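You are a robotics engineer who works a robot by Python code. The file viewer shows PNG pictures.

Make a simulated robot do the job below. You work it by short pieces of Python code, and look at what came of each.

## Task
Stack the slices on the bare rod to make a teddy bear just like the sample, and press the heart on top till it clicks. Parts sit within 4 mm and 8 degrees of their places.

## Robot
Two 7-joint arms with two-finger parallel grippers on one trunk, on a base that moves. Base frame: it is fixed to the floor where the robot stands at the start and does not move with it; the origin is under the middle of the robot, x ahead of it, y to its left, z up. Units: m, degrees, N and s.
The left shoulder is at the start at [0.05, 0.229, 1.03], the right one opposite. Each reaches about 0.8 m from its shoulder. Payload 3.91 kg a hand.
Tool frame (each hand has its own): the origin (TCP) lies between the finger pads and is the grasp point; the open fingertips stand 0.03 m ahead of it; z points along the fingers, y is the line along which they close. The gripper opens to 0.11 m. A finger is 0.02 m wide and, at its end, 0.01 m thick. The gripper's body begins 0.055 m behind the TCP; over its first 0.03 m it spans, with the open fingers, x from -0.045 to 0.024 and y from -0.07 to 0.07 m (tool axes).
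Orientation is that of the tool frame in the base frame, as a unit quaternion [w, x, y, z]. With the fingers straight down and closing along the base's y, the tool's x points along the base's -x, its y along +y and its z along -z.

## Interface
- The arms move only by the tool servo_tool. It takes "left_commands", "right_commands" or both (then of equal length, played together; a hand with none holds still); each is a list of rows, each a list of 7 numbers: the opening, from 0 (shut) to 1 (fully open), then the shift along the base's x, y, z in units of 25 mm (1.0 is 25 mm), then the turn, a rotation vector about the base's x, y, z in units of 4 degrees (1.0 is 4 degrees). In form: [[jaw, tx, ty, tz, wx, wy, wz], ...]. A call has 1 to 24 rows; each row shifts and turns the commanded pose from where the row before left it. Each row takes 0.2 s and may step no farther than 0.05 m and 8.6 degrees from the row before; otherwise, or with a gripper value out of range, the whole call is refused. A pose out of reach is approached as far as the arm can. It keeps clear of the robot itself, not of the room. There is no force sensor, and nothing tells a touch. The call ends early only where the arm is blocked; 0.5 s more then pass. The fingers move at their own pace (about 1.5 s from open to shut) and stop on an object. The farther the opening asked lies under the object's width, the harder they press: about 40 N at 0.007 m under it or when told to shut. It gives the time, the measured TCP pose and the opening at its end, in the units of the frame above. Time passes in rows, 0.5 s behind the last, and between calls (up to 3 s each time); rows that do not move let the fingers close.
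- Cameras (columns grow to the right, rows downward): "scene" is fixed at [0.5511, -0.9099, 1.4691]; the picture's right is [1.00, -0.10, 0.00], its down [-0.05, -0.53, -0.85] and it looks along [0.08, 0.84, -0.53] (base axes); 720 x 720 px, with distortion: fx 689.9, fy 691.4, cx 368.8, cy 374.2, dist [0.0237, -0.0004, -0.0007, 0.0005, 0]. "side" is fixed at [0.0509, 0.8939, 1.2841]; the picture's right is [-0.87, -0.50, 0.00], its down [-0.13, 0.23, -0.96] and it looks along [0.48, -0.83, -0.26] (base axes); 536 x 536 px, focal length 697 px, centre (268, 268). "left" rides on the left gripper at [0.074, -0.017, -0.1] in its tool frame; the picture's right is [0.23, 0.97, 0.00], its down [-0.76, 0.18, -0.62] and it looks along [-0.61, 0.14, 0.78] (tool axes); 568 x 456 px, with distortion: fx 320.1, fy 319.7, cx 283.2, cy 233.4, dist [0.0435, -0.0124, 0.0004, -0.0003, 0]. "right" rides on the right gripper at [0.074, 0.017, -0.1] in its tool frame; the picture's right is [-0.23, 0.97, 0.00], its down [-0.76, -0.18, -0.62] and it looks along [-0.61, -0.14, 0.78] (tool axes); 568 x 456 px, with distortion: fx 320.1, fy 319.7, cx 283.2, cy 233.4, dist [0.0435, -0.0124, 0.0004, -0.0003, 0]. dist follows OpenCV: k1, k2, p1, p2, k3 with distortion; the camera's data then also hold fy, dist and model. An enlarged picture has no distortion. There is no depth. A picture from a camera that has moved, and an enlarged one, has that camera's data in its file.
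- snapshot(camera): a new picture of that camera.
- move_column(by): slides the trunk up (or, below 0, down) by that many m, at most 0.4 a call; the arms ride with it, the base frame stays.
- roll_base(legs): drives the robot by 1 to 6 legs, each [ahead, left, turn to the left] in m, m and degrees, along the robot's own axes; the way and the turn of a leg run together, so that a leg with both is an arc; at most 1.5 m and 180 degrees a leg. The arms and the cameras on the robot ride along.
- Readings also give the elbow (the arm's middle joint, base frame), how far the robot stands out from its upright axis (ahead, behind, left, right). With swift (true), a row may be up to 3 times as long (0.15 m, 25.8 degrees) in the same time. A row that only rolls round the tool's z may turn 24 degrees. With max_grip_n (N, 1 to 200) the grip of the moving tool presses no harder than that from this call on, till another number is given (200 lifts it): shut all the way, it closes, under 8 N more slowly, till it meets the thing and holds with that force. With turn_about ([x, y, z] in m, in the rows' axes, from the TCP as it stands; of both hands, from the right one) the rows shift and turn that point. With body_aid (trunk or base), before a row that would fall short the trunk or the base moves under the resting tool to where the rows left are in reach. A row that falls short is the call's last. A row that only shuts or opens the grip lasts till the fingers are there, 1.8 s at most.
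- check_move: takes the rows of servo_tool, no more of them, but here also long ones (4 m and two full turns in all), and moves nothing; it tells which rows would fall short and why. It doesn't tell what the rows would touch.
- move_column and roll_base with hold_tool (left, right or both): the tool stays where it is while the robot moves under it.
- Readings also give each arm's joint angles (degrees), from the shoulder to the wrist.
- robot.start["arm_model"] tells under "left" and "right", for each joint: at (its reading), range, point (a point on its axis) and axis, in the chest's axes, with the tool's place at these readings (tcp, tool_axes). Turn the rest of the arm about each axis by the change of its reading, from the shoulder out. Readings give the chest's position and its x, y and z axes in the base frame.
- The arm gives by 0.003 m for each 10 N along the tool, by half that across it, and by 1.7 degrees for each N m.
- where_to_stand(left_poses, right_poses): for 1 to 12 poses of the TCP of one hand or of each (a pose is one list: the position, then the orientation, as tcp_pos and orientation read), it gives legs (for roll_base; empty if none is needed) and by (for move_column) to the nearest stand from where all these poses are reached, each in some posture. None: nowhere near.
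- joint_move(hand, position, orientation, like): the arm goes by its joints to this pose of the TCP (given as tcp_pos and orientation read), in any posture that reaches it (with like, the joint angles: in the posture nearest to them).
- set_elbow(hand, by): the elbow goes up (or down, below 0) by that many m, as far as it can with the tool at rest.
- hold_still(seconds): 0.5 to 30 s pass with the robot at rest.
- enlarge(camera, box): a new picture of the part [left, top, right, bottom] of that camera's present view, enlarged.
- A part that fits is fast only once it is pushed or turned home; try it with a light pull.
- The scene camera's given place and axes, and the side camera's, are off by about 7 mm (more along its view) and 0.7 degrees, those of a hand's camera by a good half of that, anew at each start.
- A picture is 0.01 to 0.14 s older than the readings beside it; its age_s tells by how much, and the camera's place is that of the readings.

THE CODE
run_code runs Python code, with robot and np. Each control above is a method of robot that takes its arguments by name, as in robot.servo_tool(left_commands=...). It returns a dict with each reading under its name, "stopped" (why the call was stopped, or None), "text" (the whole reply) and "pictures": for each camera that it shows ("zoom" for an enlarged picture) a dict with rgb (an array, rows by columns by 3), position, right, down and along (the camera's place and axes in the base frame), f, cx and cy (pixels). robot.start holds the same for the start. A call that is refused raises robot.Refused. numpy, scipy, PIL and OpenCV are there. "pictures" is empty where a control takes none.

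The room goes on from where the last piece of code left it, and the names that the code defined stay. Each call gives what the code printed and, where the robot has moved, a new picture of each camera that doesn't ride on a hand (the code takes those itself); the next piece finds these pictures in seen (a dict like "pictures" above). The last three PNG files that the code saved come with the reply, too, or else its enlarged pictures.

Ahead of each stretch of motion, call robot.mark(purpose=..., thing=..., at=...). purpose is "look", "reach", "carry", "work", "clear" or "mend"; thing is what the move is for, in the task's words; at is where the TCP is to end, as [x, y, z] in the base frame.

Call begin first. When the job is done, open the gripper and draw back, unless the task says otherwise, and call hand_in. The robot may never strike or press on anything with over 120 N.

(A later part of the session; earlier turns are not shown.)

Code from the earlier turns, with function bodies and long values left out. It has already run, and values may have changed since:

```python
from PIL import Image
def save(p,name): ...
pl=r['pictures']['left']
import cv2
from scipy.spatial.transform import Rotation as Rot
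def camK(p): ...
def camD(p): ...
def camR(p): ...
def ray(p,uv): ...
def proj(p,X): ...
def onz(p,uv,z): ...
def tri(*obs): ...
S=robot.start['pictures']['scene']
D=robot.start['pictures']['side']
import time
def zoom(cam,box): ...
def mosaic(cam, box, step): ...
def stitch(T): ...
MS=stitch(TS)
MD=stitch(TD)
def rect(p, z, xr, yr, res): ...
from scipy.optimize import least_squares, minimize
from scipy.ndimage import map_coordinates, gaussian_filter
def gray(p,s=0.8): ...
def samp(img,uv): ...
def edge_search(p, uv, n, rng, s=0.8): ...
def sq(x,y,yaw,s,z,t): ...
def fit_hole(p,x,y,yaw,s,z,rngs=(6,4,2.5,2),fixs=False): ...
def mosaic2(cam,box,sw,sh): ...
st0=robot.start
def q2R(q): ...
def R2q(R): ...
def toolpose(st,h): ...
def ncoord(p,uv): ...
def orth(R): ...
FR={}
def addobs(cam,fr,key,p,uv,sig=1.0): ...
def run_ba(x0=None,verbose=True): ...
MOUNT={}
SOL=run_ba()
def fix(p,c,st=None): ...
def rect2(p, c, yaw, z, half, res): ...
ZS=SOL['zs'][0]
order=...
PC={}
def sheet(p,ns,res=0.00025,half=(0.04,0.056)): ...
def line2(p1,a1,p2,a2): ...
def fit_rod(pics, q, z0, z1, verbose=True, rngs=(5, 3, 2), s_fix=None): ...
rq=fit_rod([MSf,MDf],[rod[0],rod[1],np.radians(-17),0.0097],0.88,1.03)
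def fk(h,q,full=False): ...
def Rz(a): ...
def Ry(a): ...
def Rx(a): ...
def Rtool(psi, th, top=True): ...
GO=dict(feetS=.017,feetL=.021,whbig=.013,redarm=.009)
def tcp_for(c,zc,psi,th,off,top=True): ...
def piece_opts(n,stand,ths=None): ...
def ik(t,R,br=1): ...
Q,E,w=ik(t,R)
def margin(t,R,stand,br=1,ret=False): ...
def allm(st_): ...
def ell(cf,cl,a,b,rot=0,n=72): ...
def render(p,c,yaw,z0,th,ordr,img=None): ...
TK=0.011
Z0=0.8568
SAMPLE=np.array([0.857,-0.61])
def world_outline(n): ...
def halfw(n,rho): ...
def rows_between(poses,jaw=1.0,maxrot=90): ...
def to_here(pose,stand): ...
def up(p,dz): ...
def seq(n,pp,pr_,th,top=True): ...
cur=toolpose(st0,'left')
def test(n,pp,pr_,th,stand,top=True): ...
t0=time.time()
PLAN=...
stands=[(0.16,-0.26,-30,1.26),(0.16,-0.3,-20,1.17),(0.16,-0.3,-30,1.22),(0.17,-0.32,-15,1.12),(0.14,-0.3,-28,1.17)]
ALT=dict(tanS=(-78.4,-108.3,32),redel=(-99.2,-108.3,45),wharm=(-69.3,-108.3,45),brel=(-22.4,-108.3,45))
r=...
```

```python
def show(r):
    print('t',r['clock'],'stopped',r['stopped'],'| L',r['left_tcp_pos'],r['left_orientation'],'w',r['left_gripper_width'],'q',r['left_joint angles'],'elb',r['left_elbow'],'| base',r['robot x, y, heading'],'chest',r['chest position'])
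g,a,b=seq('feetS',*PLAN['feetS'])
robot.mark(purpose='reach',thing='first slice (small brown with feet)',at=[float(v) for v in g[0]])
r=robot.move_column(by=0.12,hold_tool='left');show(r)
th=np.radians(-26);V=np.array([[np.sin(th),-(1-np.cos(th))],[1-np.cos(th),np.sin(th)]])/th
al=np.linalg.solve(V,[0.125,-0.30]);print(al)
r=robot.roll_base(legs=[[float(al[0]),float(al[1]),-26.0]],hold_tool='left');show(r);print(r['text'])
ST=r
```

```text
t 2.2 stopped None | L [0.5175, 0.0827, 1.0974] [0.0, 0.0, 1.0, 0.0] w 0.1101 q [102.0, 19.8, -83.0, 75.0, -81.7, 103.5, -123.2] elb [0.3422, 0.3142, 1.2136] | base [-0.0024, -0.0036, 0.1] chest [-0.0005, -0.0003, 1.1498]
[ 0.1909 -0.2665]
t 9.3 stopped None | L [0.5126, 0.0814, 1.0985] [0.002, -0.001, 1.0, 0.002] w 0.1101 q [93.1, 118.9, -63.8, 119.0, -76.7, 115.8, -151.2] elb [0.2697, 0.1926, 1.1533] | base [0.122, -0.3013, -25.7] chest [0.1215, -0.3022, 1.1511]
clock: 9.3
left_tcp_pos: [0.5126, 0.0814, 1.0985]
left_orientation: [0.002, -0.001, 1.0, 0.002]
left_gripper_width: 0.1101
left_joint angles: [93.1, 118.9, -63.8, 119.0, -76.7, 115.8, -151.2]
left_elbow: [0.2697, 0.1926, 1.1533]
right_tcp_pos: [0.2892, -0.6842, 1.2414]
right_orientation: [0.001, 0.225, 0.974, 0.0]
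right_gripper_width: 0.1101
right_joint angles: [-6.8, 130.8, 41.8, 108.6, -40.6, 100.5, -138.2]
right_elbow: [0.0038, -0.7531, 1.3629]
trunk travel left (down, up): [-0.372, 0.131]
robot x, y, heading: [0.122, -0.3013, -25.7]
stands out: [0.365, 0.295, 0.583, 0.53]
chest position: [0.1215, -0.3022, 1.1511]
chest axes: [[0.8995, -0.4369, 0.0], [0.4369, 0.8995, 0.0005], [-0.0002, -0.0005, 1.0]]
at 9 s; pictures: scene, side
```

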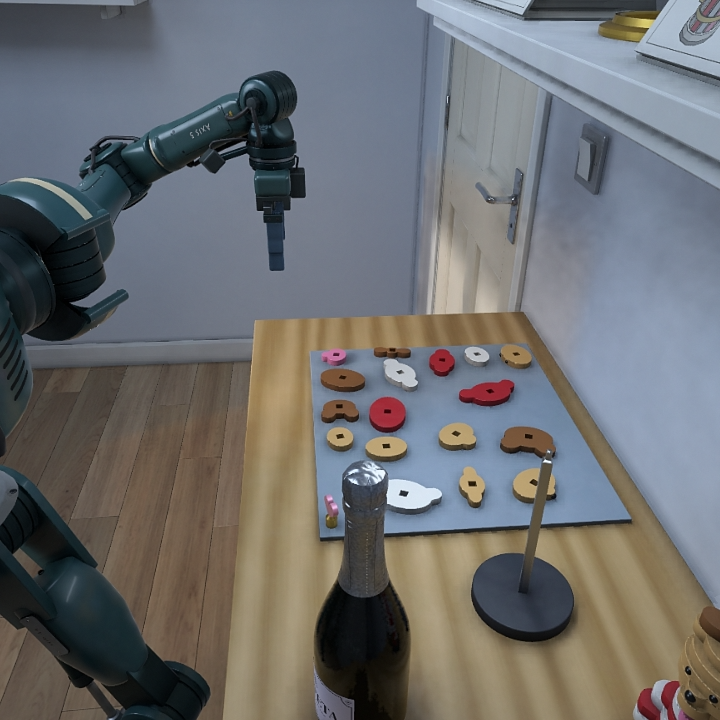

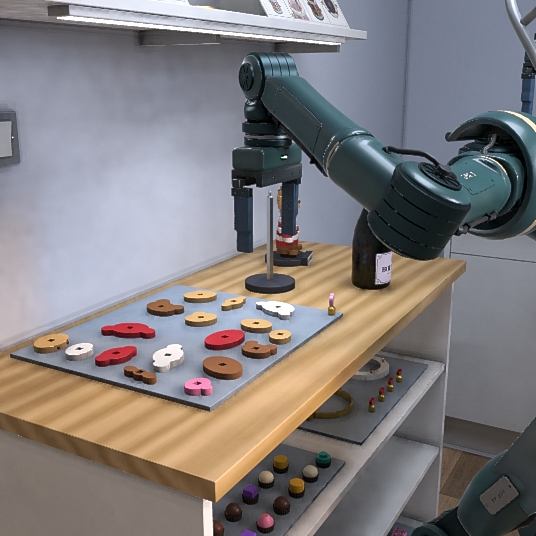

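```python
zs2=fix(zoom('side',[245,185,335,275]),'side')
Image.fromarray(cv2.resize(np.hstack([zs2['rgb'],render(zs2,SAMPLE,np.radians(198),Z0,TK,order)]),None,fx=1.3,fy=1.3)).save('b.png')
from scipy.interpolate import CubicSpline, PchipInterpolator
def boxpts(x,y,z,n=(3,3,3)):
    return np.array([[a,b,c] for a in np.linspace(*x,n[0]) for b in np.linspace(*y,n[1]) for c in np.linspace(*z,n[2])])
def handpts(w):
    P=[]
    for s in(1,-1):
        P+=[boxpts((-.01,.01),(s*w/2,s*(w/2+.0105)),(0,.03),(3,2,5)),boxpts((-.011,.011),(s*w/2,s*(w/2+.015)),(-.055,0),(3,2,7))]
    P+=[boxpts((-.024,.024),(-.07,.07),(-.085,-.055),(4,21,3)),boxpts((-.046,.024),(-.055,.055),(-.125,-.075),(4,9,4))]
    Rc=MOUNT['left'][1];P+=[boxpts((-.02,.02),(-.015,.015),(-.027,0.002),(5,3,3))@Rc+[0.074,-0.017,-0.1]]
    a=np.linspace(0,2*np.pi,16,endpoint=False)
    for z,rr in((-.14,.045),(-.19,.06),(-.235,.04)): P+=[np.c_[rr*np.cos(a),rr*np.sin(a),np.full(16,z)]]
    return np.vstack(P)
HEART=np.array([0.579,-0.272])
NDONE=0
def cyl(P,c,r,z1):
    d=np.linalg.norm(P[:,:2]-c,axis=1)-r;h=P[:,2]-z1
    return np.where((d>0)&(h>0),np.hypot(d,h),np.maximum(d,h)).min()
def clear(t,R,w,held=None):
    P=handpts(w)@R.T+t;o={}
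    o['rod']=cyl(P,rq[:2],0.007,1.053)
    if held is not None:
        H=held@R.T+t;o['rod/held']=cyl(H,rq[:2],0.007,1.053);P=np.vstack([P,H])
    o['bottle']=min(cyl(P,[0.593,-0.513],0.02,1.14),cyl(P,[0.593,-0.513],0.048,1.02))
    o['sample']=cyl(P,SAMPLE,0.056,1.09);o['heart']=cyl(P,HEART,0.014,0.892)
    o['wall']=0.99-P[:,0].max();o['shelf']=np.maximum(0.745-P[:,0],1.362-P[:,2]).min();o['mat']=P[:,2].min()-0.847
    return o
def pose_from(v):
    # v: x,y,z of the TCP, heading, tilt
    return np.array(v[:3],float),Rtool(v[3],v[4])
def hv(pose):
    t,R=pose;psi=np.degrees(np.arctan2(R[0,1],-R[1,1]));h=np.array([np.cos(np.radians(psi)),np.sin(np.radians(psi)),0])
    return np.r_[t,psi,np.degrees(np.arctan2(R[:,2]@h,-R[2,2]))]
def bez(C,n=400):
    from math import comb
    C=np.array(C,float);m=len(C)-1;u=np.linspace(0,1,n)[:,None]
    return sum(comb(m,i)*u**i*(1-u)**(m-i)*C[i] for i in range(m+1))
def timed(V,vmax=0.044,wmax=8.0,e0=0.3,e1=0.22,acc=0.3):
    # V dense path (x,y,z,heading,tilt); returns the poses of the rows, easing in and out
    d=np.diff(V,axis=0);ds=np.maximum(np.linalg.norm(d[:,:3],axis=1)/vmax,np.hypot(d[:,3],d[:,4])/wmax);s=np.r_[0,np.cumsum(ds)];L=s[-1]
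    n=1
    while True:
        i=np.arange(n);v=np.minimum(1,np.minimum(e0+acc*i,e1+acc*(n-1-i)))
        if v.sum()>=L: break
        n+=1
    ss=np.cumsum(v)*L/v.sum()
    return np.stack([np.interp(ss,s,V[:,j]) for j in range(V.shape[1])],1)
def report(Vs,w,held=None):
    m={}
    for v in Vs:
        for k_,x in clear(*pose_from(v),w,held).items(): m[k_]=min(m.get(k_,9),x)
    print('clearance',{k_:round(float(x),3) for k_,x in m.items()},'rows',len(Vs));return m
c0=hv(toolpose(ST,'left'));print(c0)
gv=hv(g);print(gv)
hov=gv+[0,0,0.035,0,0]
V=bez([[*c0[:3],-180,0],[0.57,0.07,1.03,-90,5],[0.61,0.0,0.99,0,18],[gv[0],gv[1],0.96,90.3,39],hov])
W=timed(V);report(W,0.08)
P=[toolpose(ST,'left')]+[pose_from(v) for v in W[1::2]]+[pose_from(W[-1]),g]
print(robot.check_move(left_commands=rows_between(P))['text'])
```

```text
[   0.5126    0.0814    1.0985 -179.885    -0.2294]
[ 0.599  -0.0545  0.8742 90.3    39.    ]
clearance {'rod': 0.227, 'bottle': 0.236, 'sample': 0.393, 'heart': 0.123, 'wall': 0.321, 'shelf': 0.126, 'mat': 0.033} rows 37
every row is in reach
at 9 s; pictures: scene, side, b.png
```

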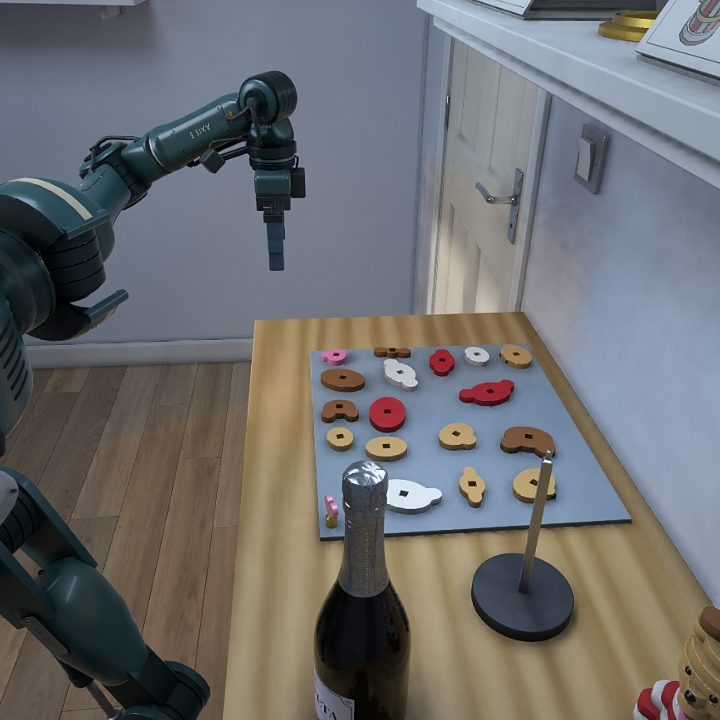

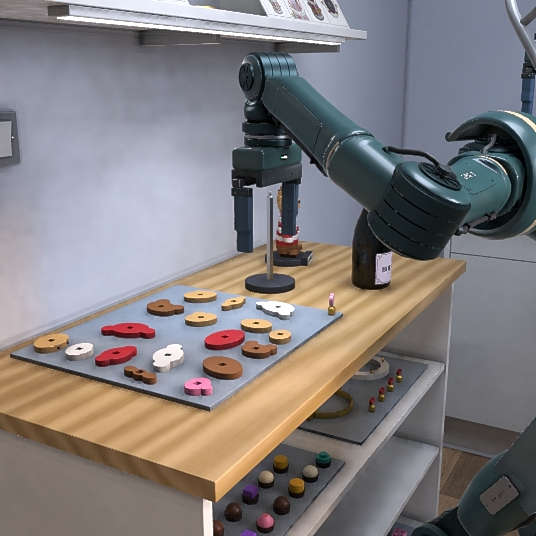

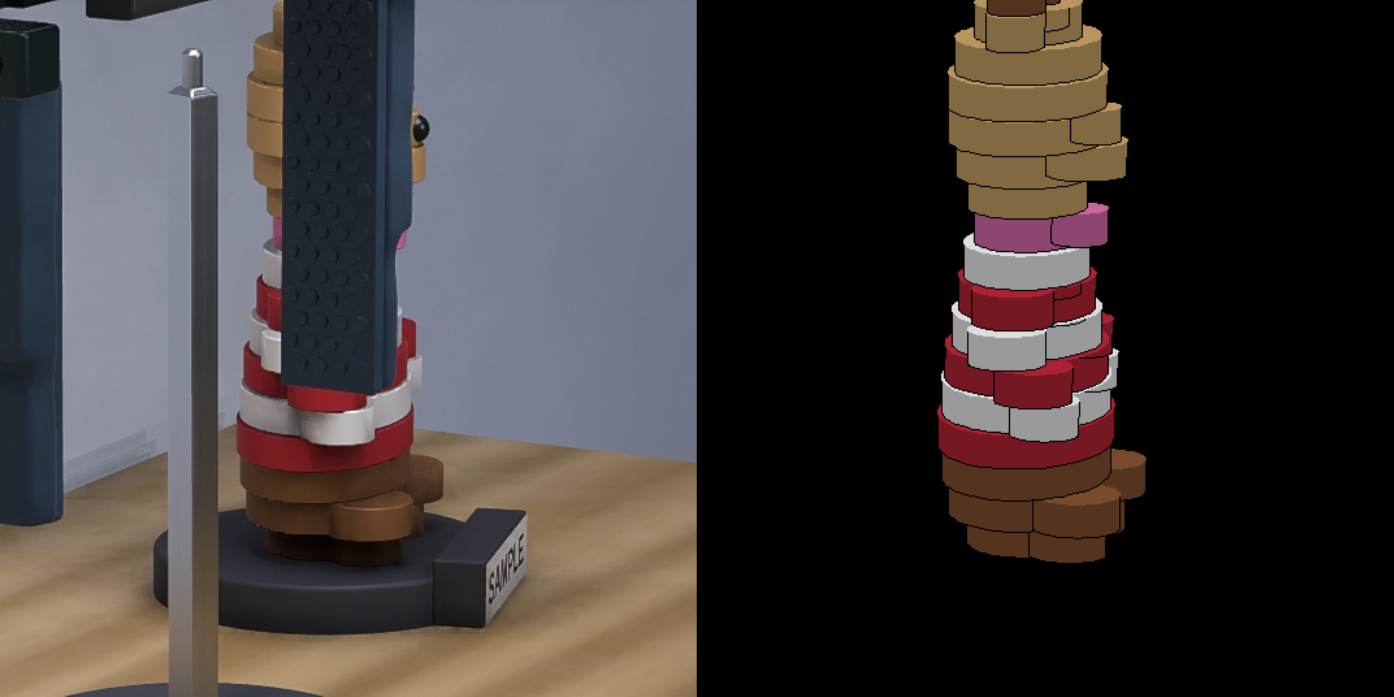

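```python
LOG=[]
def play(Vs,jaws,base=None,**kw):
    # Vs: absolute poses (x,y,z,heading,tilt) of at most 24 rows
    global ST,CMD
    P=[base if base is not None else toolpose(ST,'left')]+[pose_from(v) if not isinstance(v,tuple) else v for v in Vs]
    rows=rows_between(P);jaws=np.broadcast_to(jaws,len(rows))
    for r_,j in zip(rows,jaws): r_[0]=float(np.clip(j/0.11,0,1))
    r=robot.servo_tool(left_commands=rows,**kw);ST=r;CMD=P[-1]
    t,R=toolpose(r,'left');e=(t-CMD[0])*1e3;er=np.degrees(Rot.from_matrix(R@CMD[1].T).as_rotvec())
    LOG.append((CMD,r))
    print('t %.1f'%r['clock'],'stopped',r['stopped'],'err mm',e.round(1),'deg',er.round(2),'w',r['left_gripper_width'],'q',np.round(r['left_joint angles']).astype(int),'elb',r['left_elbow'],'chest z',r['chest position'][2])
    return r
def handzoom(X,size=95,st=None):
    p=fix(pl,'left',st or ST);u=proj(p,X);h=size*456/568
    x0=int(np.clip(u[0]-size/2,0,568-size));y0=int(np.clip(u[1]-h/2,0,456-h))
    return fix(zoom('left',[x0,y0,x0+size,y0+round(h)]),'left',st or ST)
def occluded(X,st):
    p=fix(pl,'left',st);t,R=toolpose(st,'left');w=st['left_gripper_width']
    c=R.T@(p['position']-t);x=R.T@(np.array(X)-t);P=c+np.linspace(0,0.97,200)[:,None]*(x-c)
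    m=0.003
    f=(abs(P[:,0])<.012+m)&(abs(P[:,1])>w/2-m)&(abs(P[:,1])<w/2+.016+m)&(P[:,2]<.03+m)&(P[:,2]>-.06)
    b=(abs(P[:,0])<.024+m)&(abs(P[:,1])<.075)&(P[:,2]<-.055+m)
    return f.any() or b.any()
def look_holes(ns,maxd=0.45):
    f=len(FR);FR[f]=dict(st=ST);p=fix(pl,'left',ST);out={}
    for n in ns:
        X=np.r_[PC[n]['c'],ZS];cc=camR(p)@(X-p['position'])
        if cc[2]<0.05 or np.linalg.norm(cc)>maxd or abs(cc[0]/cc[2])>0.82 or abs(cc[1]/cc[2])>0.66 or occluded(X,ST): continue
        z=handzoom(X,size=int(max(95,0.035/cc[2]*320)));ppm=z['f']/cc[2]*1e-3
        q,e=fit_hole(z,X[0],X[1],PC[n]['yaw'],0.0106,ZS,rngs=(2.5*ppm,1.2*ppm,.6*ppm,.4*ppm))
        ok=e<0.06 and abs(q[3]-0.0107)<0.0004
        print('  ',n,'d mm',((q[:2]-X[:2])*1e3).round(2),'dyaw %.2f'%np.degrees(q[2]-PC[n]['yaw']),'s %.2f'%(q[3]*1e3),'e %.3f'%e,ok)
        if ok: addobs('left',f,('hole',n),z,proj(z,[*q[:2],ZS]),0.08*ppm);out[n]=q
    return f,out
def find_screws(cam,f,show_=False):
    # finger screws of the left hand in a fixed camera
    t,R=toolpose(ST,'left');w=ST['left_gripper_width'];a,b,cz=SOL['scr'];p0=fix(S if cam=='scene' else D,cam)
    sy=1 if (p0['position']-t)@R[:,1]>0 else -1
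    X=np.array([t+R@[sx*a,sy*(w/2+b),cz] for sx in(1,-1)]);u=proj(p0,X.mean(0));n=120 if cam=='scene' else 90;Wd=n*6 if cam=='scene' else 536
    x0=int(np.clip(u[0]-n/2,0,Wd-n));y0=int(np.clip(u[1]-n/2,0,Wd-n))
    z=fix(zoom(cam,[x0,y0,x0+n,y0+n]),cam)
    return z,sy,proj(z,X)
jaw=np.interp(np.arange(len(W)),[0,len(W)-8],[0.11,0.076])
r=play(W[:19],jaw[:19])
f,o=look_holes(order)
zs3=fix(zoom('side',[245,160,335,250]),'side');save(zs3,'a.png')
r=play(W[19:],jaw[19:],base=CMD)
f,o=look_holes(order)
save(robot.snapshot(camera='left')['pictures']['left'],'l.png')
```

```text
t 13.7 stopped None err mm [ 2.9 -0.7 -0.3] deg [-0.08  0.12 -0.01] w 0.0889 q [ 59 122 -63 122 -74  67 -11] elb [0.2773, 0.1828, 1.236] chest z 1.151
   feetS d mm [ 1.99 -1.19] dyaw 0.19 s 10.72 e 0.018 True
   brel d mm [ 1.78 -1.06] dyaw 0.30 s 10.70 e 0.024 True
   tanS d mm [ 2.21 -1.37] dyaw 0.23 s 10.73 e 0.011 True
   bears d mm [ 1.58 -0.7 ] dyaw -0.51 s 10.70 e 0.012 True
t 17.9 stopped None err mm [ 1.1  1.6 -0.9] deg [ 0.15  0.07 -0.02] w 0.0761 q [  76   73  -93  117 -114  115  160] elb [0.4918, 0.0964, 1.1246] chest z 1.1514
   feetS d mm [0.23 1.39] dyaw 23.37 s 10.65 e 0.175 False
   brel d mm [ 1.11 -0.2 ] dyaw 0.00 s 10.70 e 0.008 True
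   wharm d mm [ 1.16 -0.23] dyaw -0.41 s 10.70 e 0.017 True
at 18 s; pictures: scene, side, a.png, l.png
```

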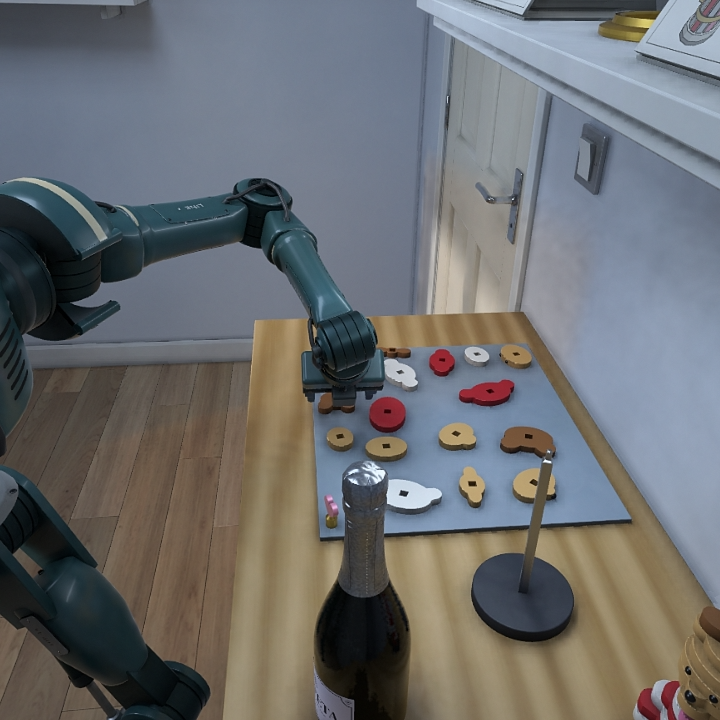

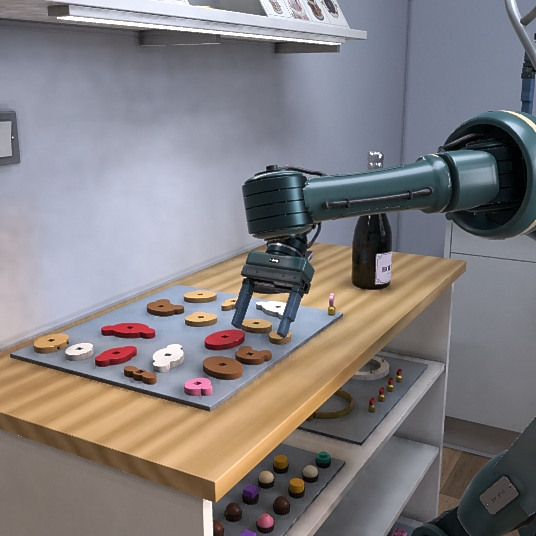

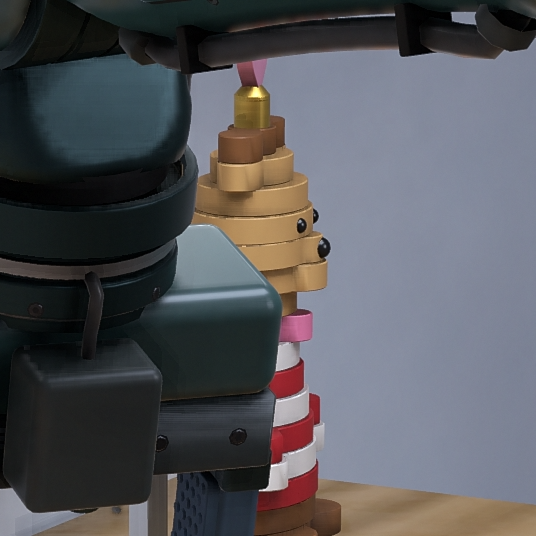

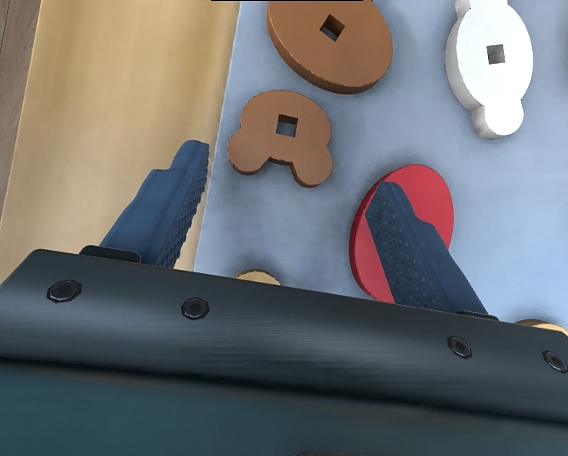

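```python
def fit_hole2(p,x,y,yaw,z,s=0.0107,rng=0.003,Rp=None,dbg=None):
    # square hole in the plane z (or a tilted plane given by pose Rp); works on a rectified patch, following the top face's edge
    res=0.00005;half=0.0105
    im=rect2(p,(x,y),yaw,z,(half,half),res).astype(np.float32);N=im.shape[0];c=(N-1)/2
    ppm=p['f']/np.linalg.norm(np.array([x,y,z])-p['position'])*1e-3
    sg=max(1.0,0.5*20/ppm);im=np.stack([gaussian_filter(im[...,i],sg) for i in range(3)],-1)
    A,B=np.meshgrid((c-np.arange(N))*res,(c-np.arange(N))*res,indexing='ij')
    rr=np.hypot(A,B);ring=(np.maximum(abs(A),abs(B))>0.0072)&(rr<0.0098);ref=np.median(im[ring],0)
    q=np.array([0,0,0,s]);t=np.linspace(-.72,.72,18);dl=int(max(3,round(1.6*sg)))
    for it,rg in enumerate((rng,rng/2,0.0006,0.0004)):
        d=np.arange(-rg-dl*res,rg+dl*res,res);E=[];Wt=[]
        for k in range(4):
            a=q[2]+k*np.pi/2;n=np.array([np.cos(a),np.sin(a)]);e=np.array([-n[1],n[0]])
            P=q[:2]+n*q[3]/2+np.outer(t*(0.6 if it==0 else 1),e)*q[3]/2
            pts=P[:,None,:]+d[None,:,None]*n
            v=samp(im,np.stack([c-pts[...,1]/res,c-pts[...,0]/res],-1))
            dist=np.linalg.norm(v-ref,axis=-1)
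            g=np.linalg.norm(v[:,2*dl:]-v[:,:-2*dl],axis=-1);dd=d[dl:-dl]
            sc=np.sqrt(g)*np.exp(-(dist[:,2*dl:]/(0.45*g+8))**2) if it<2 else g
            i=sc.argmax(1);r_=np.arange(len(i))
            if it>=2:
                w=np.maximum(g-0.7*g.max(1)[:,None],0);off=(w*dd).sum(1)/(w.sum(1)+1e-9)
            else: off=dd[i]
            E.append(P+off[:,None]*n)
        def rs(v): return np.concatenate([((E[k]-v[:2])@[np.cos(v[2]+k*np.pi/2),np.sin(v[2]+k*np.pi/2)]-(s if it<2 else v[3])/2)*1e3 for k in range(4)]+[[(v[3]-s)*1e3*0.3]])
        r=least_squares(rs,q,loss='cauchy',f_scale=0.3 if it<1 else 0.08,x_scale=[1e-3,1e-3,.1,1e-3]);q=r.x
    if dbg is not None:
        o=im.clip(0,255).astype(np.uint8).copy()
        for e in np.vstack(E): cv2.circle(o,(int(c-e[1]/res),int(c-e[0]/res)),2,(0,255,0),-1)
        dbg.append(o)
    xy=np.array([x,y])+Rz(yaw)[:2,:2]@q[:2]
    return np.r_[xy,yaw+q[2],q[3]],np.percentile(abs(r.fun[:-1]),80)
def look_holes(ns,maxd=0.45,f=None,add=True,dbg=None):
    if f is None: f=len(FR);FR[f]=dict(st=ST)
    p=fix(pl,'left',ST);out={}
    for n in ns:
        X=np.r_[PC[n]['c'],ZS];cc=camR(p)@(X-p['position'])
        if cc[2]<0.05 or np.linalg.norm(cc)>maxd or abs(cc[0]/cc[2])>0.82 or abs(cc[1]/cc[2])>0.66 or occluded(X,ST): continue
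        z=handzoom(X,size=int(max(95,0.04/cc[2]*320)));ppm=z['f']/cc[2]*1e-3
        q,e=fit_hole2(z,X[0],X[1],PC[n]['yaw'],ZS,dbg=dbg)
        ok=e<0.08 and abs(q[3]-0.0107)<0.0004
        print('  ',n,'d mm',((q[:2]-X[:2])*1e3).round(2),'dyaw %.2f'%np.degrees(q[2]-PC[n]['yaw']),'s %.2f'%(q[3]*1e3),'e %.3f'%e,ok)
        if ok:
            if add: addobs('left',f,('hole',n),z,proj(z,[*q[:2],ZS]),0.08*ppm)
            out[n]=q
    return f,out
dbg=[]
f,o=look_holes(['feetS'],f=2,dbg=dbg)
z,sy,uv=find_screws('side',2);print(sy,uv);im=z['rgb'].copy()
for u in uv: cv2.circle(im,tuple(int(v) for v in u),14,(0,255,0),1)
Image.fromarray(np.hstack([im,cv2.resize(dbg[0],(536,536))])).save('a.png')
pp=robot.snapshot(camera='left')['pictures']['left'];t,R=toolpose(ST,'left');print(R.T@(pp['position']-t),np.degrees(Rot.from_matrix(orth(camR(pp))@R@MOUNT['left'][1].T).as_rotvec()))
SOL=run_ba(SOL)
for k_ in SOL:
    if k_[0]=='n': print(k_,SOL[k_][:3]*1e3,np.degrees(SOL[k_][3:]))
```

```text
feetS d mm [0.08 1.85] dyaw 6.32 s 10.55 e 0.283 False
-1 [[264.4531 264.6919]
 [278.6584 281.0662]]
[ 0.0747 -0.0189 -0.1008] [0.1552 0.0026 0.104 ]
scene [ 4.752   1.1171 -1.1278] [-0.3466 -0.1576  1.0076] sd [1.6739 0.8075 1.481 ]
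side [ 6.5625 -2.1991 -3.5433] [-0.0716 -0.0416 -0.1498] sd [2.0968 0.8181 1.6483]
left [-4.8091  2.4823  2.9845] [0.147  0.2471 0.0121] sd [0.3747 0.6457 0.4827]
right [-0. -0.  0.] [-0.  0. -0.] sd [4. 4. 5.]
zs [0.858] [0.5172]
zm [0.8465] [0.6282]
rod [ 0.7859 -0.3973  0.8556  1.0522] [0.9644 0.9334 0.9979 0.6048]
scr [ 0.0056  0.0162 -0.0486] [0.0761 0.6869 0.434 ]
rms 0.23349696074508547
('n', 0, 'left') [ 0.5111 -0.1588 -0.0914] [-0.0322  0.0693  0.073 ]
('n', 0, 'right') [-0.1071 -0.0458  0.1267] [-0.0074 -0.025  -0.0326]
('n', 1, 'left') [-0.3268  0.1137 -0.1636] [ 0.0298  0.0605 -0.0905]
('n', 2, 'left') [-0.0186  0.1022  0.1219] [ 0.0239 -0.0347  0.0429]
at 18 s; pictures: a.png
```

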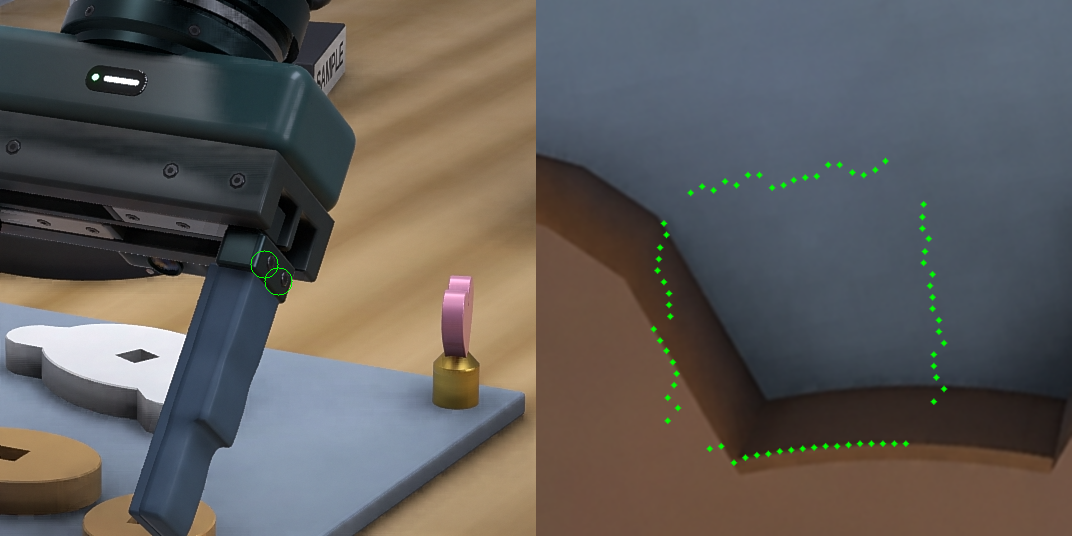

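```python
def refresh():
    global ZS,ZM
    ZS=SOL['zs'][0];ZM=SOL['zm'][0]
    for n in order:
        if ('hole',n) in SOL and not PC[n].get('moved'): PC[n]['c']=SOL[('hole',n)].copy()
refresh();PC['feetS']['moved']=True
MSf=fix(MS,'scene');MDf=fix(MD,'side')
rq=fit_rod([MSf,MDf],rq,0.88,1.03,verbose=False);print(rq,np.degrees(rq[2]))
pp=fix(pp,'left',ST);X=onz(pp,(287,125),ZS);print(X)
dbg=[];z=handzoom(X);q,e=fit_hole2(z,X[0],X[1],np.radians(270),ZS,dbg=dbg);print(q,np.degrees(q[2]),e,'moved by',q[:2]-PC['feetS']['c'])
PC['feetS'].update(c=q[:2],yaw=q[2])
MD2=fix(stitch(mosaic('side',[20,180,340,400],90)),'side')
for n in order:
    q,e=fit_hole(MD2,*PC[n]['c'],PC[n]['yaw'],0.0105,ZS,rngs=(3,2,2));print(n,((q[:2]-PC[n]['c'])*1e3).round(1),round(e,2),end=' | ')
print(fit_rod([fix(zoom('scene',[480,440,600,560]),'scene')],rq,0.93,1.03,s_fix=0.01))
Image.fromarray(np.hstack([cv2.resize(z['rgb'],(524,421)),dbg[0]])).save('a.png')
Image.fromarray(cv2.resize(MD2['rgb'],None,fx=.5,fy=.5,interpolation=cv2.INTER_AREA)).save('b.png')
```

```text
[ 0.7857 -0.3971 -0.3475  0.0101] -19.90988487424047
[0.595  0.0005 0.858 ]
[0.595  0.0002 4.7183 0.0107] 270.3375377613562 0.011329068187739162 moved by [-0.0048  0.0262]
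feetS [0.1 0.2] 0.07 | feetL [-0.1 -0. ] 0.12 | brel [-0.  -0.1] 0.06 | redel [-0.1 -0. ] 0.1 | whbig [-0.1 -0.1] 0.12 | redarm [-0.1 -0. ] 0.06 | wharm [-0.1 -0. ] 0.06 | redsh [-0.  -0.1] 0.09 | whel [-0.1 -0. ] 0.07 | pink [-0.  -0.1] 0.07 | tanS [0.4 0.5] 0.4 | snout [-0.1 -0. ] 0.09 | nose [-0.  -0.2] 0.1 | eyes [-0.2  0. ] 0.09 | tanel [-0.1 -0. ] 0.08 | tears [ 0. -0.] 0.13 | bears [ 0.  -0.1] 0.07 |   edge 1 0.001 0.03
  edge 2 -0.001 0.026
  edge 3 0.003 0.035
[ 0.7668 -0.4404 -0.4115  0.0101]
at 18 s; pictures: a.png, b.png
```

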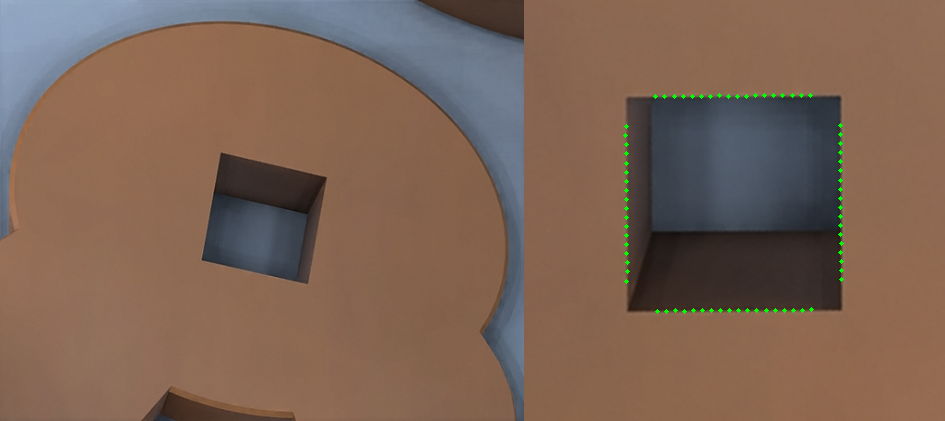

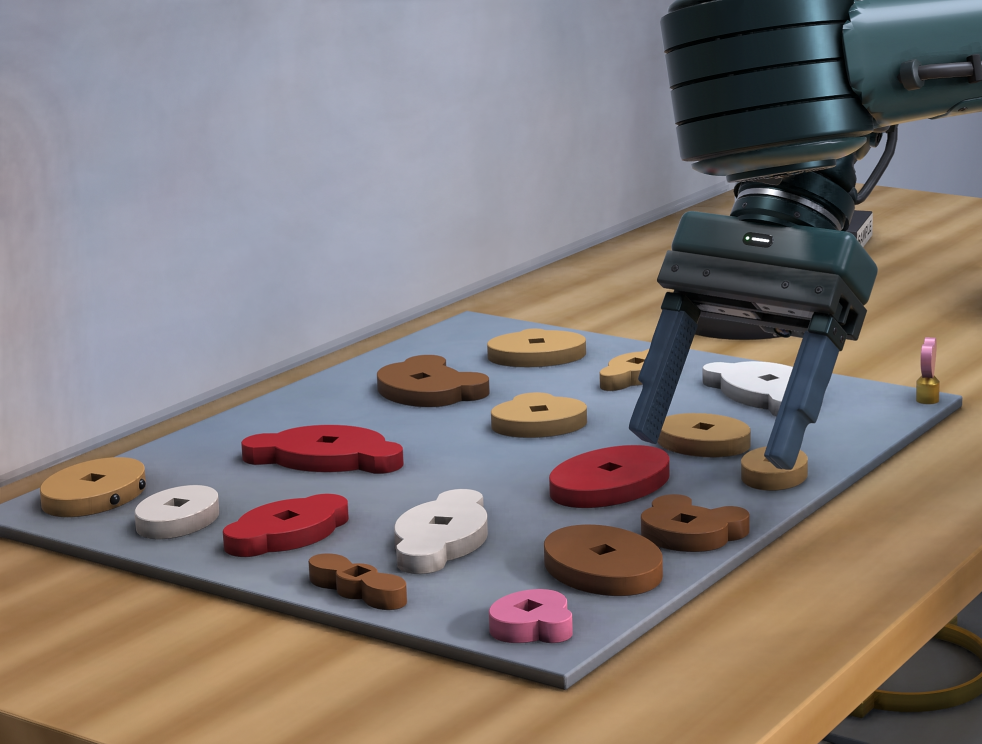

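```python
TK=0.011;ZM=ZS-TK
rq[2]=np.radians(-19)
def grasp_v(n,c,yaw,rho,th,gap=0.0015):
    psi=(np.degrees(yaw)+rho+180)%360-180;R=Rtool(psi,th);hd=np.array([np.cos(np.radians(psi)),np.sin(np.radians(psi)),0])
    corner=np.r_[c,ZM+gap]-(GO.get(n,0) if rho==180 else 0)*hd
    return np.r_[corner-R@[-0.01,0,0.03],psi,th]
n='feetS';gv=grasp_v(n,PC[n]['c'],PC[n]['yaw'],180,40);c0=hv(toolpose(ST,'left'));print(c0,gv)
W=timed(bez([c0,gv+[0,0,0.024,0,0],gv+[0,0,0.016,0,0],gv]),vmax=0.014,e0=.5,e1=.2);report(W,0.074)
print(robot.check_move(left_commands=rows_between([toolpose(ST,'left')]+[pose_from(v) for v in W]))['text'])
robot.mark(purpose='reach',thing='first slice (small brown with feet)',at=[float(v) for v in gv[:3]])
r=play(W,0.073)
f,o=look_holes(['feetS'],add=False)
t,R=toolpose(ST,'left');print('corner height',(t+R@[-.01,0,.03])[2]-ZM,'hole in tool',R.T@(np.r_[o['feetS'][:2],ZS]-t))
save(fix(zoom('left',[130,60,470,333]),'left',ST),'a.png')
u=proj(fix(D,'side'),np.r_[PC[n]['c'],ZS]);save(zoom('side',[u[0]-45,u[1]-55,u[0]+45,u[1]+35]),'b.png')
```

```text
[ 0.6001 -0.0529  0.9083 90.2832 39.1498] [ 0.5952 -0.0285  0.878  90.3375 40.    ]
clearance {'rod': 0.232, 'bottle': 0.242, 'sample': 0.398, 'heart': 0.112, 'wall': 0.321, 'shelf': 0.248, 'mat': 0.002} rows 6
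every row is in reach
t 19.4 stopped None err mm [-0.5 -0.3  0.6] deg [-0.31  0.04  0.02] w 0.0728 q [  73   76  -95  117 -118  110  160] elb [0.4746, 0.1108, 1.1243] chest z 1.1513
   feetS d mm [-1.53  0.89] dyaw 0.23 s 10.71 e 0.147 False
Traceback (most recent call last):
  File "code25", line 14, in <module>
    t,R=toolpose(ST,'left');print('corner height',(t+R@[-.01,0,.03])[2]-ZM,'hole in tool',R.T@(np.r_[o['feetS'][:2],ZS]-t))
                                                                                                     ~^^^^^^^^^
KeyError: 'feetS'
at 19 s; pictures: scene, side, 329_zoom.png
```

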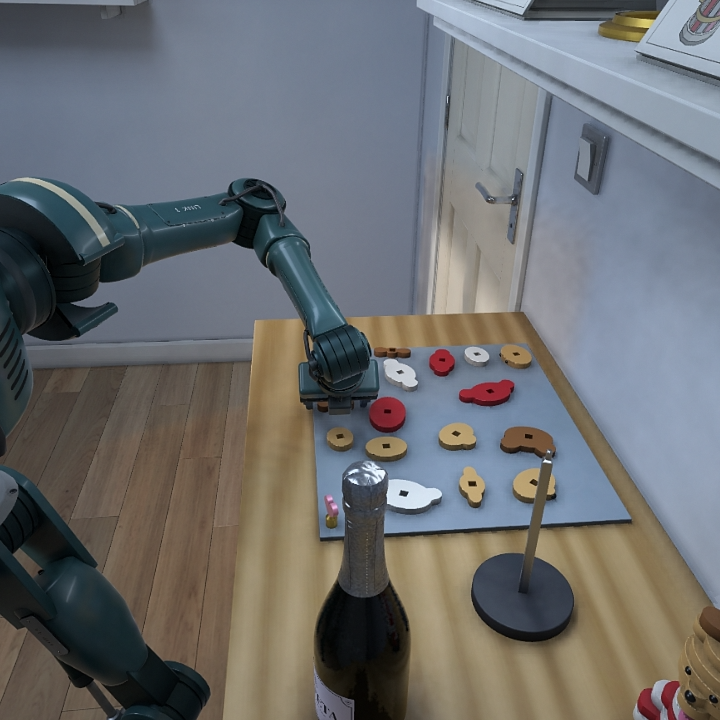

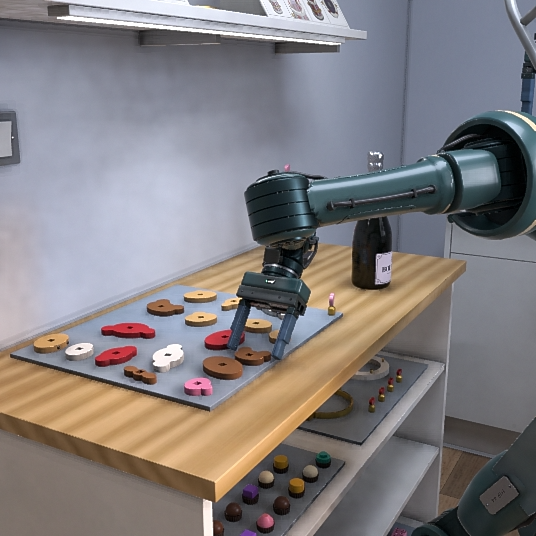

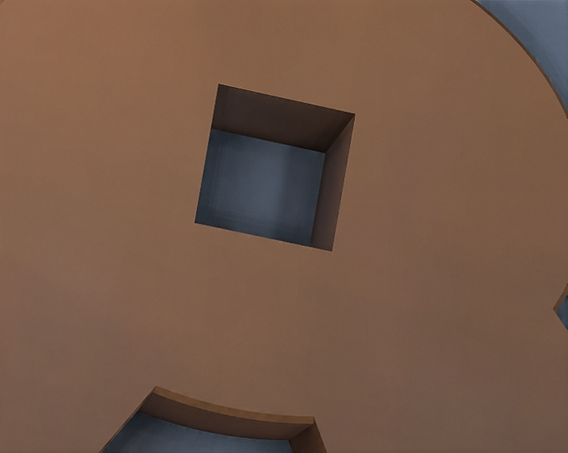

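```python
def fit_hole2(p,x,y,yaw,z,s=0.0107,rng=0.003,dbg=None):
    res=0.00005;half=0.0105
    im=rect2(p,(x,y),yaw,z,(half,half),res).astype(np.float32);N=im.shape[0];c=(N-1)/2
    ppm=p['f']/np.linalg.norm(np.array([x,y,z])-p['position'])*1e-3
    sg=max(1.0,0.45*20/ppm);im=np.stack([gaussian_filter(im[...,i],sg) for i in range(3)],-1)
    q=np.array([0,0,0,s]);dl=int(max(2,round(1.2*sg)))
    for it,(rg,span,ns) in enumerate(((rng,0.3,1),(0.0010,.7,5),(0.0004,.75,9),(0.0003,.75,9))):
        d=np.arange(-rg-dl*res,rg+dl*res,res);E=[]
        for k in range(4):
            a=q[2]+k*np.pi/2;n=np.array([np.cos(a),np.sin(a)]);e=np.array([-n[1],n[0]])
            t=np.linspace(-span,span,ns*15)
            P=q[:2]+n*q[3]/2+np.outer(t,e)*q[3]/2
            pts=P[:,None,:]+d[None,:,None]*n
            v=samp(im,np.stack([c-pts[...,1]/res,c-pts[...,0]/res],-1)).reshape(ns,15,len(d),3).mean(1);P=P.reshape(ns,15,2).mean(1)
            g=np.linalg.norm(v[:,2*dl:]-v[:,:-2*dl],axis=-1);dd=d[dl:-dl];off=[]
            for gg in g:
                thr=max(2.0,(0.16 if it<2 else 0.5)*gg.max());thr=min(thr,gg.max());i=np.where(gg>=thr)[0][-1]
                while i>0 and gg[i-1]>gg[i]: i-=1
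                lo,hi=max(0,i-dl),min(len(gg),i+dl+1);w=np.maximum(gg[lo:hi]-0.6*gg[i],0);off.append((w*dd[lo:hi]).sum()/(w.sum()+1e-9))
            E.append(P+np.array(off)[:,None]*n)
        def rs(v): return np.concatenate([((E[k]-v[:2])@[np.cos(v[2]+k*np.pi/2),np.sin(v[2]+k*np.pi/2)]-(s if it<2 else v[3])/2)*1e3 for k in range(4)]+[[(v[3]-s)*1e3*0.1,v[2]*(30 if it==0 else 0.01)]])
        r=least_squares(rs,q,loss='soft_l1',f_scale=0.3 if it<1 else 0.05,x_scale=[1e-3,1e-3,.1,1e-3]);q=r.x
    if dbg is not None:
        o=im.clip(0,255).astype(np.uint8).copy()
        for e in np.vstack(E): cv2.circle(o,(int(c-e[1]/res),int(c-e[0]/res)),2,(0,255,0),-1)
        dbg.append(o)
    xy=np.array([x,y])+Rz(yaw)[:2,:2]@q[:2]
    return np.r_[xy,yaw+q[2],q[3]],np.percentile(abs(r.fun[:-2]),80)
dbg=[]
f,o=look_holes(['feetS','brel','wharm'],add=False,f=3,dbg=dbg)
t,R=toolpose(ST,'left');print('corner height',(t+R@[-.01,0,.03])[2]-ZM,'hole in tool',R.T@(np.r_[o['feetS'][:2],ZS]-t))
za_=fix(zoom('left',[130,60,470,333]),'left',ST);im=za_['rgb'].copy();w=ST['left_gripper_width']
for sy in(1,-1):
    for sx in(1,-1): cv2.circle(im,tuple(int(v) for v in proj(za_,t+R@[sx*.01,sy*w/2,.03])),2,(0,255,0),-1)
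u=proj(fix(D,'side'),np.r_[PC[n]['c'],ZS]);zb_=fix(zoom('side',[u[0]-45,u[1]-55,u[0]+45,u[1]+35]),'side');im2=zb_['rgb'].copy()
for sy in(1,-1):
    for sx in(1,-1): cv2.circle(im2,tuple(int(v) for v in proj(zb_,t+R@[sx*.01,sy*w/2,.03])),2,(0,255,0),-1)
Image.fromarray(np.hstack([cv2.resize(im,(670,536)),im2,cv2.resize(dbg[0],(536,536))])).save('a.png')
```

```text
feetS d mm [-1.51  0.93] dyaw 0.72 s 10.68 e 0.113 False
   brel d mm [-0.82  0.97] dyaw -0.06 s 10.73 e 0.003 True
   wharm d mm [-0.74  0.94] dyaw -0.39 s 10.74 e 0.003 True
Traceback (most recent call last):
  File "code26", line 32, in <module>
    t,R=toolpose(ST,'left');print('corner height',(t+R@[-.01,0,.03])[2]-ZM,'hole in tool',R.T@(np.r_[o['feetS'][:2],ZS]-t))
                                                                                                     ~^^^^^^^^^
KeyError: 'feetS'
at 19 s; pictures: 331_zoom.png, 332_zoom.png, 333_zoom.png
```

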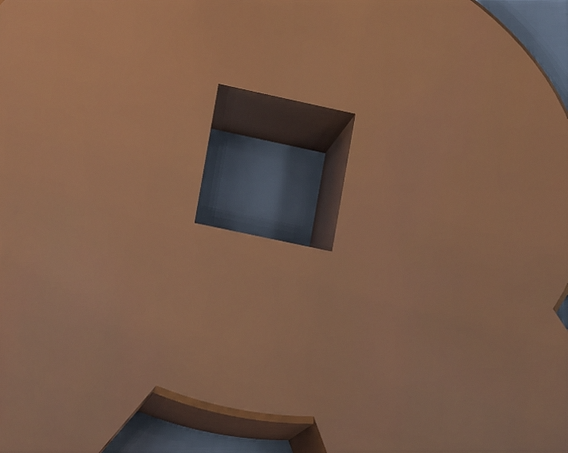

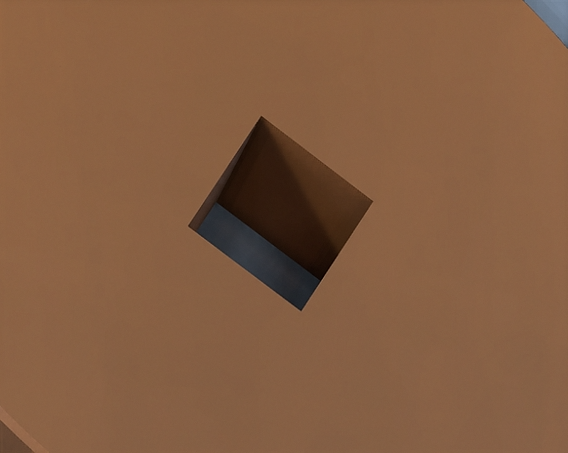

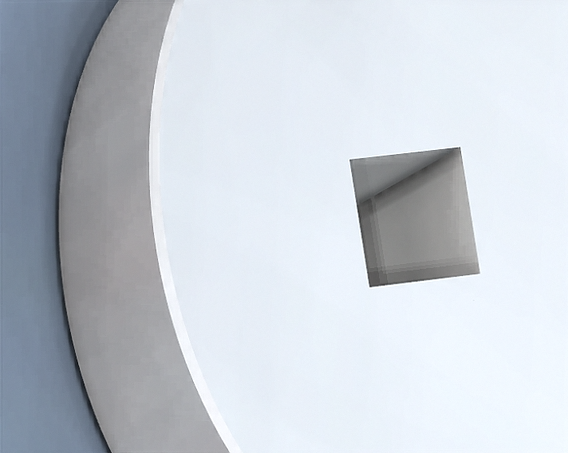

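```python
t,R=toolpose(ST,'left');print('corner height',(t+R@[-.01,0,.03])[2]-ZM)
za_=fix(zoom('left',[130,60,470,333]),'left',ST);im=za_['rgb'].copy();w=ST['left_gripper_width']
for sy in(1,-1):
    for sx in(1,-1): cv2.circle(im,tuple(int(v) for v in proj(za_,t+R@[sx*.01,sy*w/2,.03])),2,(0,255,0),-1)
u=proj(fix(D,'side'),np.r_[PC[n]['c'],ZS]);zb_=fix(zoom('side',[u[0]-45,u[1]-55,u[0]+45,u[1]+35]),'side');im2=zb_['rgb'].copy()
for sy in(1,-1):
    for sx in(1,-1): cv2.circle(im2,tuple(int(v) for v in proj(zb_,t+R@[sx*.01,sy*w/2,.03])),2,(0,255,0),-1)
Image.fromarray(np.hstack([cv2.resize(im,(670,536)),im2,cv2.resize(dbg[0],(536,536))])).save('a.png')
```

```text
corner height 0.0020783409767146654
at 19 s; pictures: a.png
```

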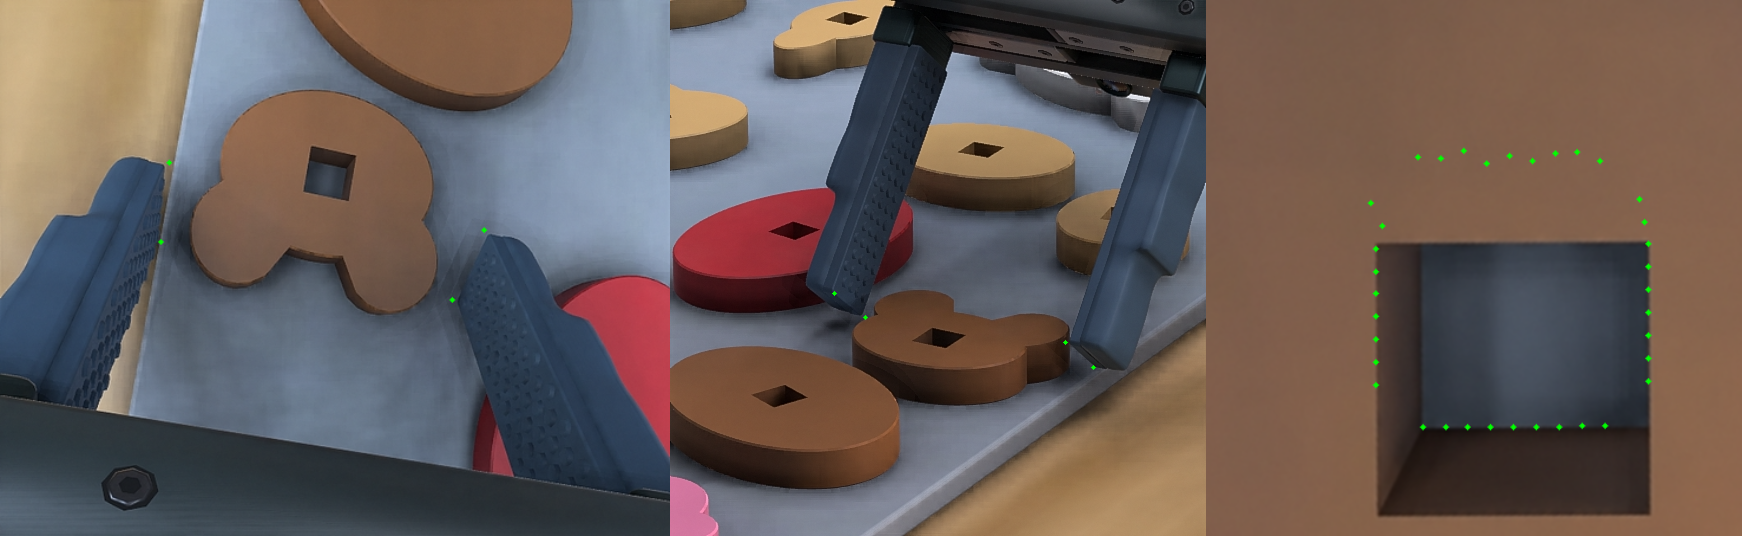

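```python
def coarse(p,x,y,yaw,z,rng=0.008,outer=0.003):
    res=0.0002;half=rng+0.0095
    im=rect2(p,(x,y),yaw,z,(half,half),res).astype(np.float32);im=cv2.GaussianBlur(im,(0,0),0.8)
    gx=np.linalg.norm(cv2.Sobel(im,cv2.CV_32F,1,0),axis=-1)/8;gy=np.linalg.norm(cv2.Sobel(im,cv2.CV_32F,0,1),axis=-1)/8
    gx=np.minimum(gx,4);gy=np.minimum(gy,4)
    m=46;a=(np.arange(2*m+1)-m)*res;A,B=np.meshgrid(a,a,indexing='ij');h=0.00535
    kx=((abs(abs(B)-h)<0.00025)&(abs(A)<h*.9)).astype(np.float32);ky=kx.T.copy();mx=np.maximum(abs(A),abs(B))
    ko=((mx>h+0.0008)&(mx<h+outer)&(np.hypot(A,B)<h+outer+0.0012)).astype(np.float32)
    sc=cv2.filter2D(gx,-1,kx/kx.sum())+cv2.filter2D(gy,-1,ky/ky.sum())-3*cv2.filter2D(np.maximum(gx,gy),-1,ko/ko.sum())
    sc=sc[m:-m,m:-m];i,j=np.unravel_index(sc.argmax(),sc.shape);c=(sc.shape[0]-1)/2
    return np.array([x,y])+Rz(yaw)[:2,:2]@np.array([(c-i)*res,(c-j)*res]),sc.max()
def find_hole(p,x,y,yaw,z,dbg=None,rng=0.008):
    xy,sc=coarse(p,x,y,yaw,z,rng);q,e=fit_hole2(p,*xy,yaw,z,rng=0.001,dbg=dbg);return q,e
def look_holes(ns,maxd=0.45,f=None,add=True,dbg=None,quiet=False):
    if f is None: f=len(FR);FR[f]=dict(st=ST)
    p=fix(pl,'left',ST);out={}
    for n in ns:
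        X=np.r_[PC[n]['c'],ZS];cc=camR(p)@(X-p['position'])
        if cc[2]<0.05 or np.linalg.norm(cc)>maxd or abs(cc[0]/cc[2])>0.82 or abs(cc[1]/cc[2])>0.66 or occluded(X,ST): continue
        z=handzoom(X,size=int(max(95,0.05/cc[2]*320)));ppm=z['f']/cc[2]*1e-3
        q,e=find_hole(z,X[0],X[1],PC[n]['yaw'],ZS,dbg=dbg)
        ok=e<0.06 and abs(q[3]-0.0107)<0.0003
        if not quiet: print('  ',n,'d mm',((q[:2]-X[:2])*1e3).round(2),'dyaw %.2f'%np.degrees(q[2]-PC[n]['yaw']),'s %.2f'%(q[3]*1e3),'e %.3f'%e,ok)
        if ok:
            if add and not PC[n].get('moved'): addobs('left',f,('hole',n),z,proj(z,[*q[:2],ZS]),0.08*ppm)
            out[n]=q
    return f,out
f,o=look_holes(order,f=3)
n='feetS';q=o[n];gv=grasp_v(n,q[:2],q[2],180,40);c0=hv(toolpose(ST,'left'));print(c0,gv)
if np.linalg.norm(gv[:3]-c0[:3])<0.008:
    r=play([(c0+gv)/2,gv,gv],[0.07,0.064,0.0],max_grip_n=22)
    f,o=look_holes(order)
    t,R=toolpose(ST,'left');print('corner height',(t+R@[-.01,0,.03])[2]-ZM,'hole in tool',R.T@(np.r_[o['feetS'][:2],ZS]-t))
    save(fix(zoom('left',[130,60,470,333]),'left',ST),'a.png')
```

```text
feetS d mm [-1.55  4.36] dyaw 0.29 s 10.73 e 0.001 True
   brel d mm [-0.82  0.97] dyaw -0.06 s 10.73 e 0.003 True
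   wharm d mm [-0.75  0.94] dyaw -0.37 s 10.73 e 0.002 True
[ 0.5947 -0.0288  0.8786 90.3599 39.6894] [ 0.5938 -0.0241  0.878  90.6233 40.    ]
t 20.8 stopped None err mm [ 0.7 -1.3  0.5] deg [ 0.1  -0.02  0.14] w 0.0566 q [  72   76  -95  117 -118  110  160] elb [0.478, 0.109, 1.1254] chest z 1.1513
   feetS d mm [-0.59  3.2 ] dyaw 0.22 s 10.81 e 0.001 True
   brel d mm [0.19 0.27] dyaw -0.14 s 10.80 e 0.011 True
   wharm d mm [1.01 0.27] dyaw -0.43 s 10.81 e 0.003 True
corner height 0.0020607463158538453 hole in tool [0.0088 0.0003 0.0342]
at 21 s; pictures: scene, side, a.png
```

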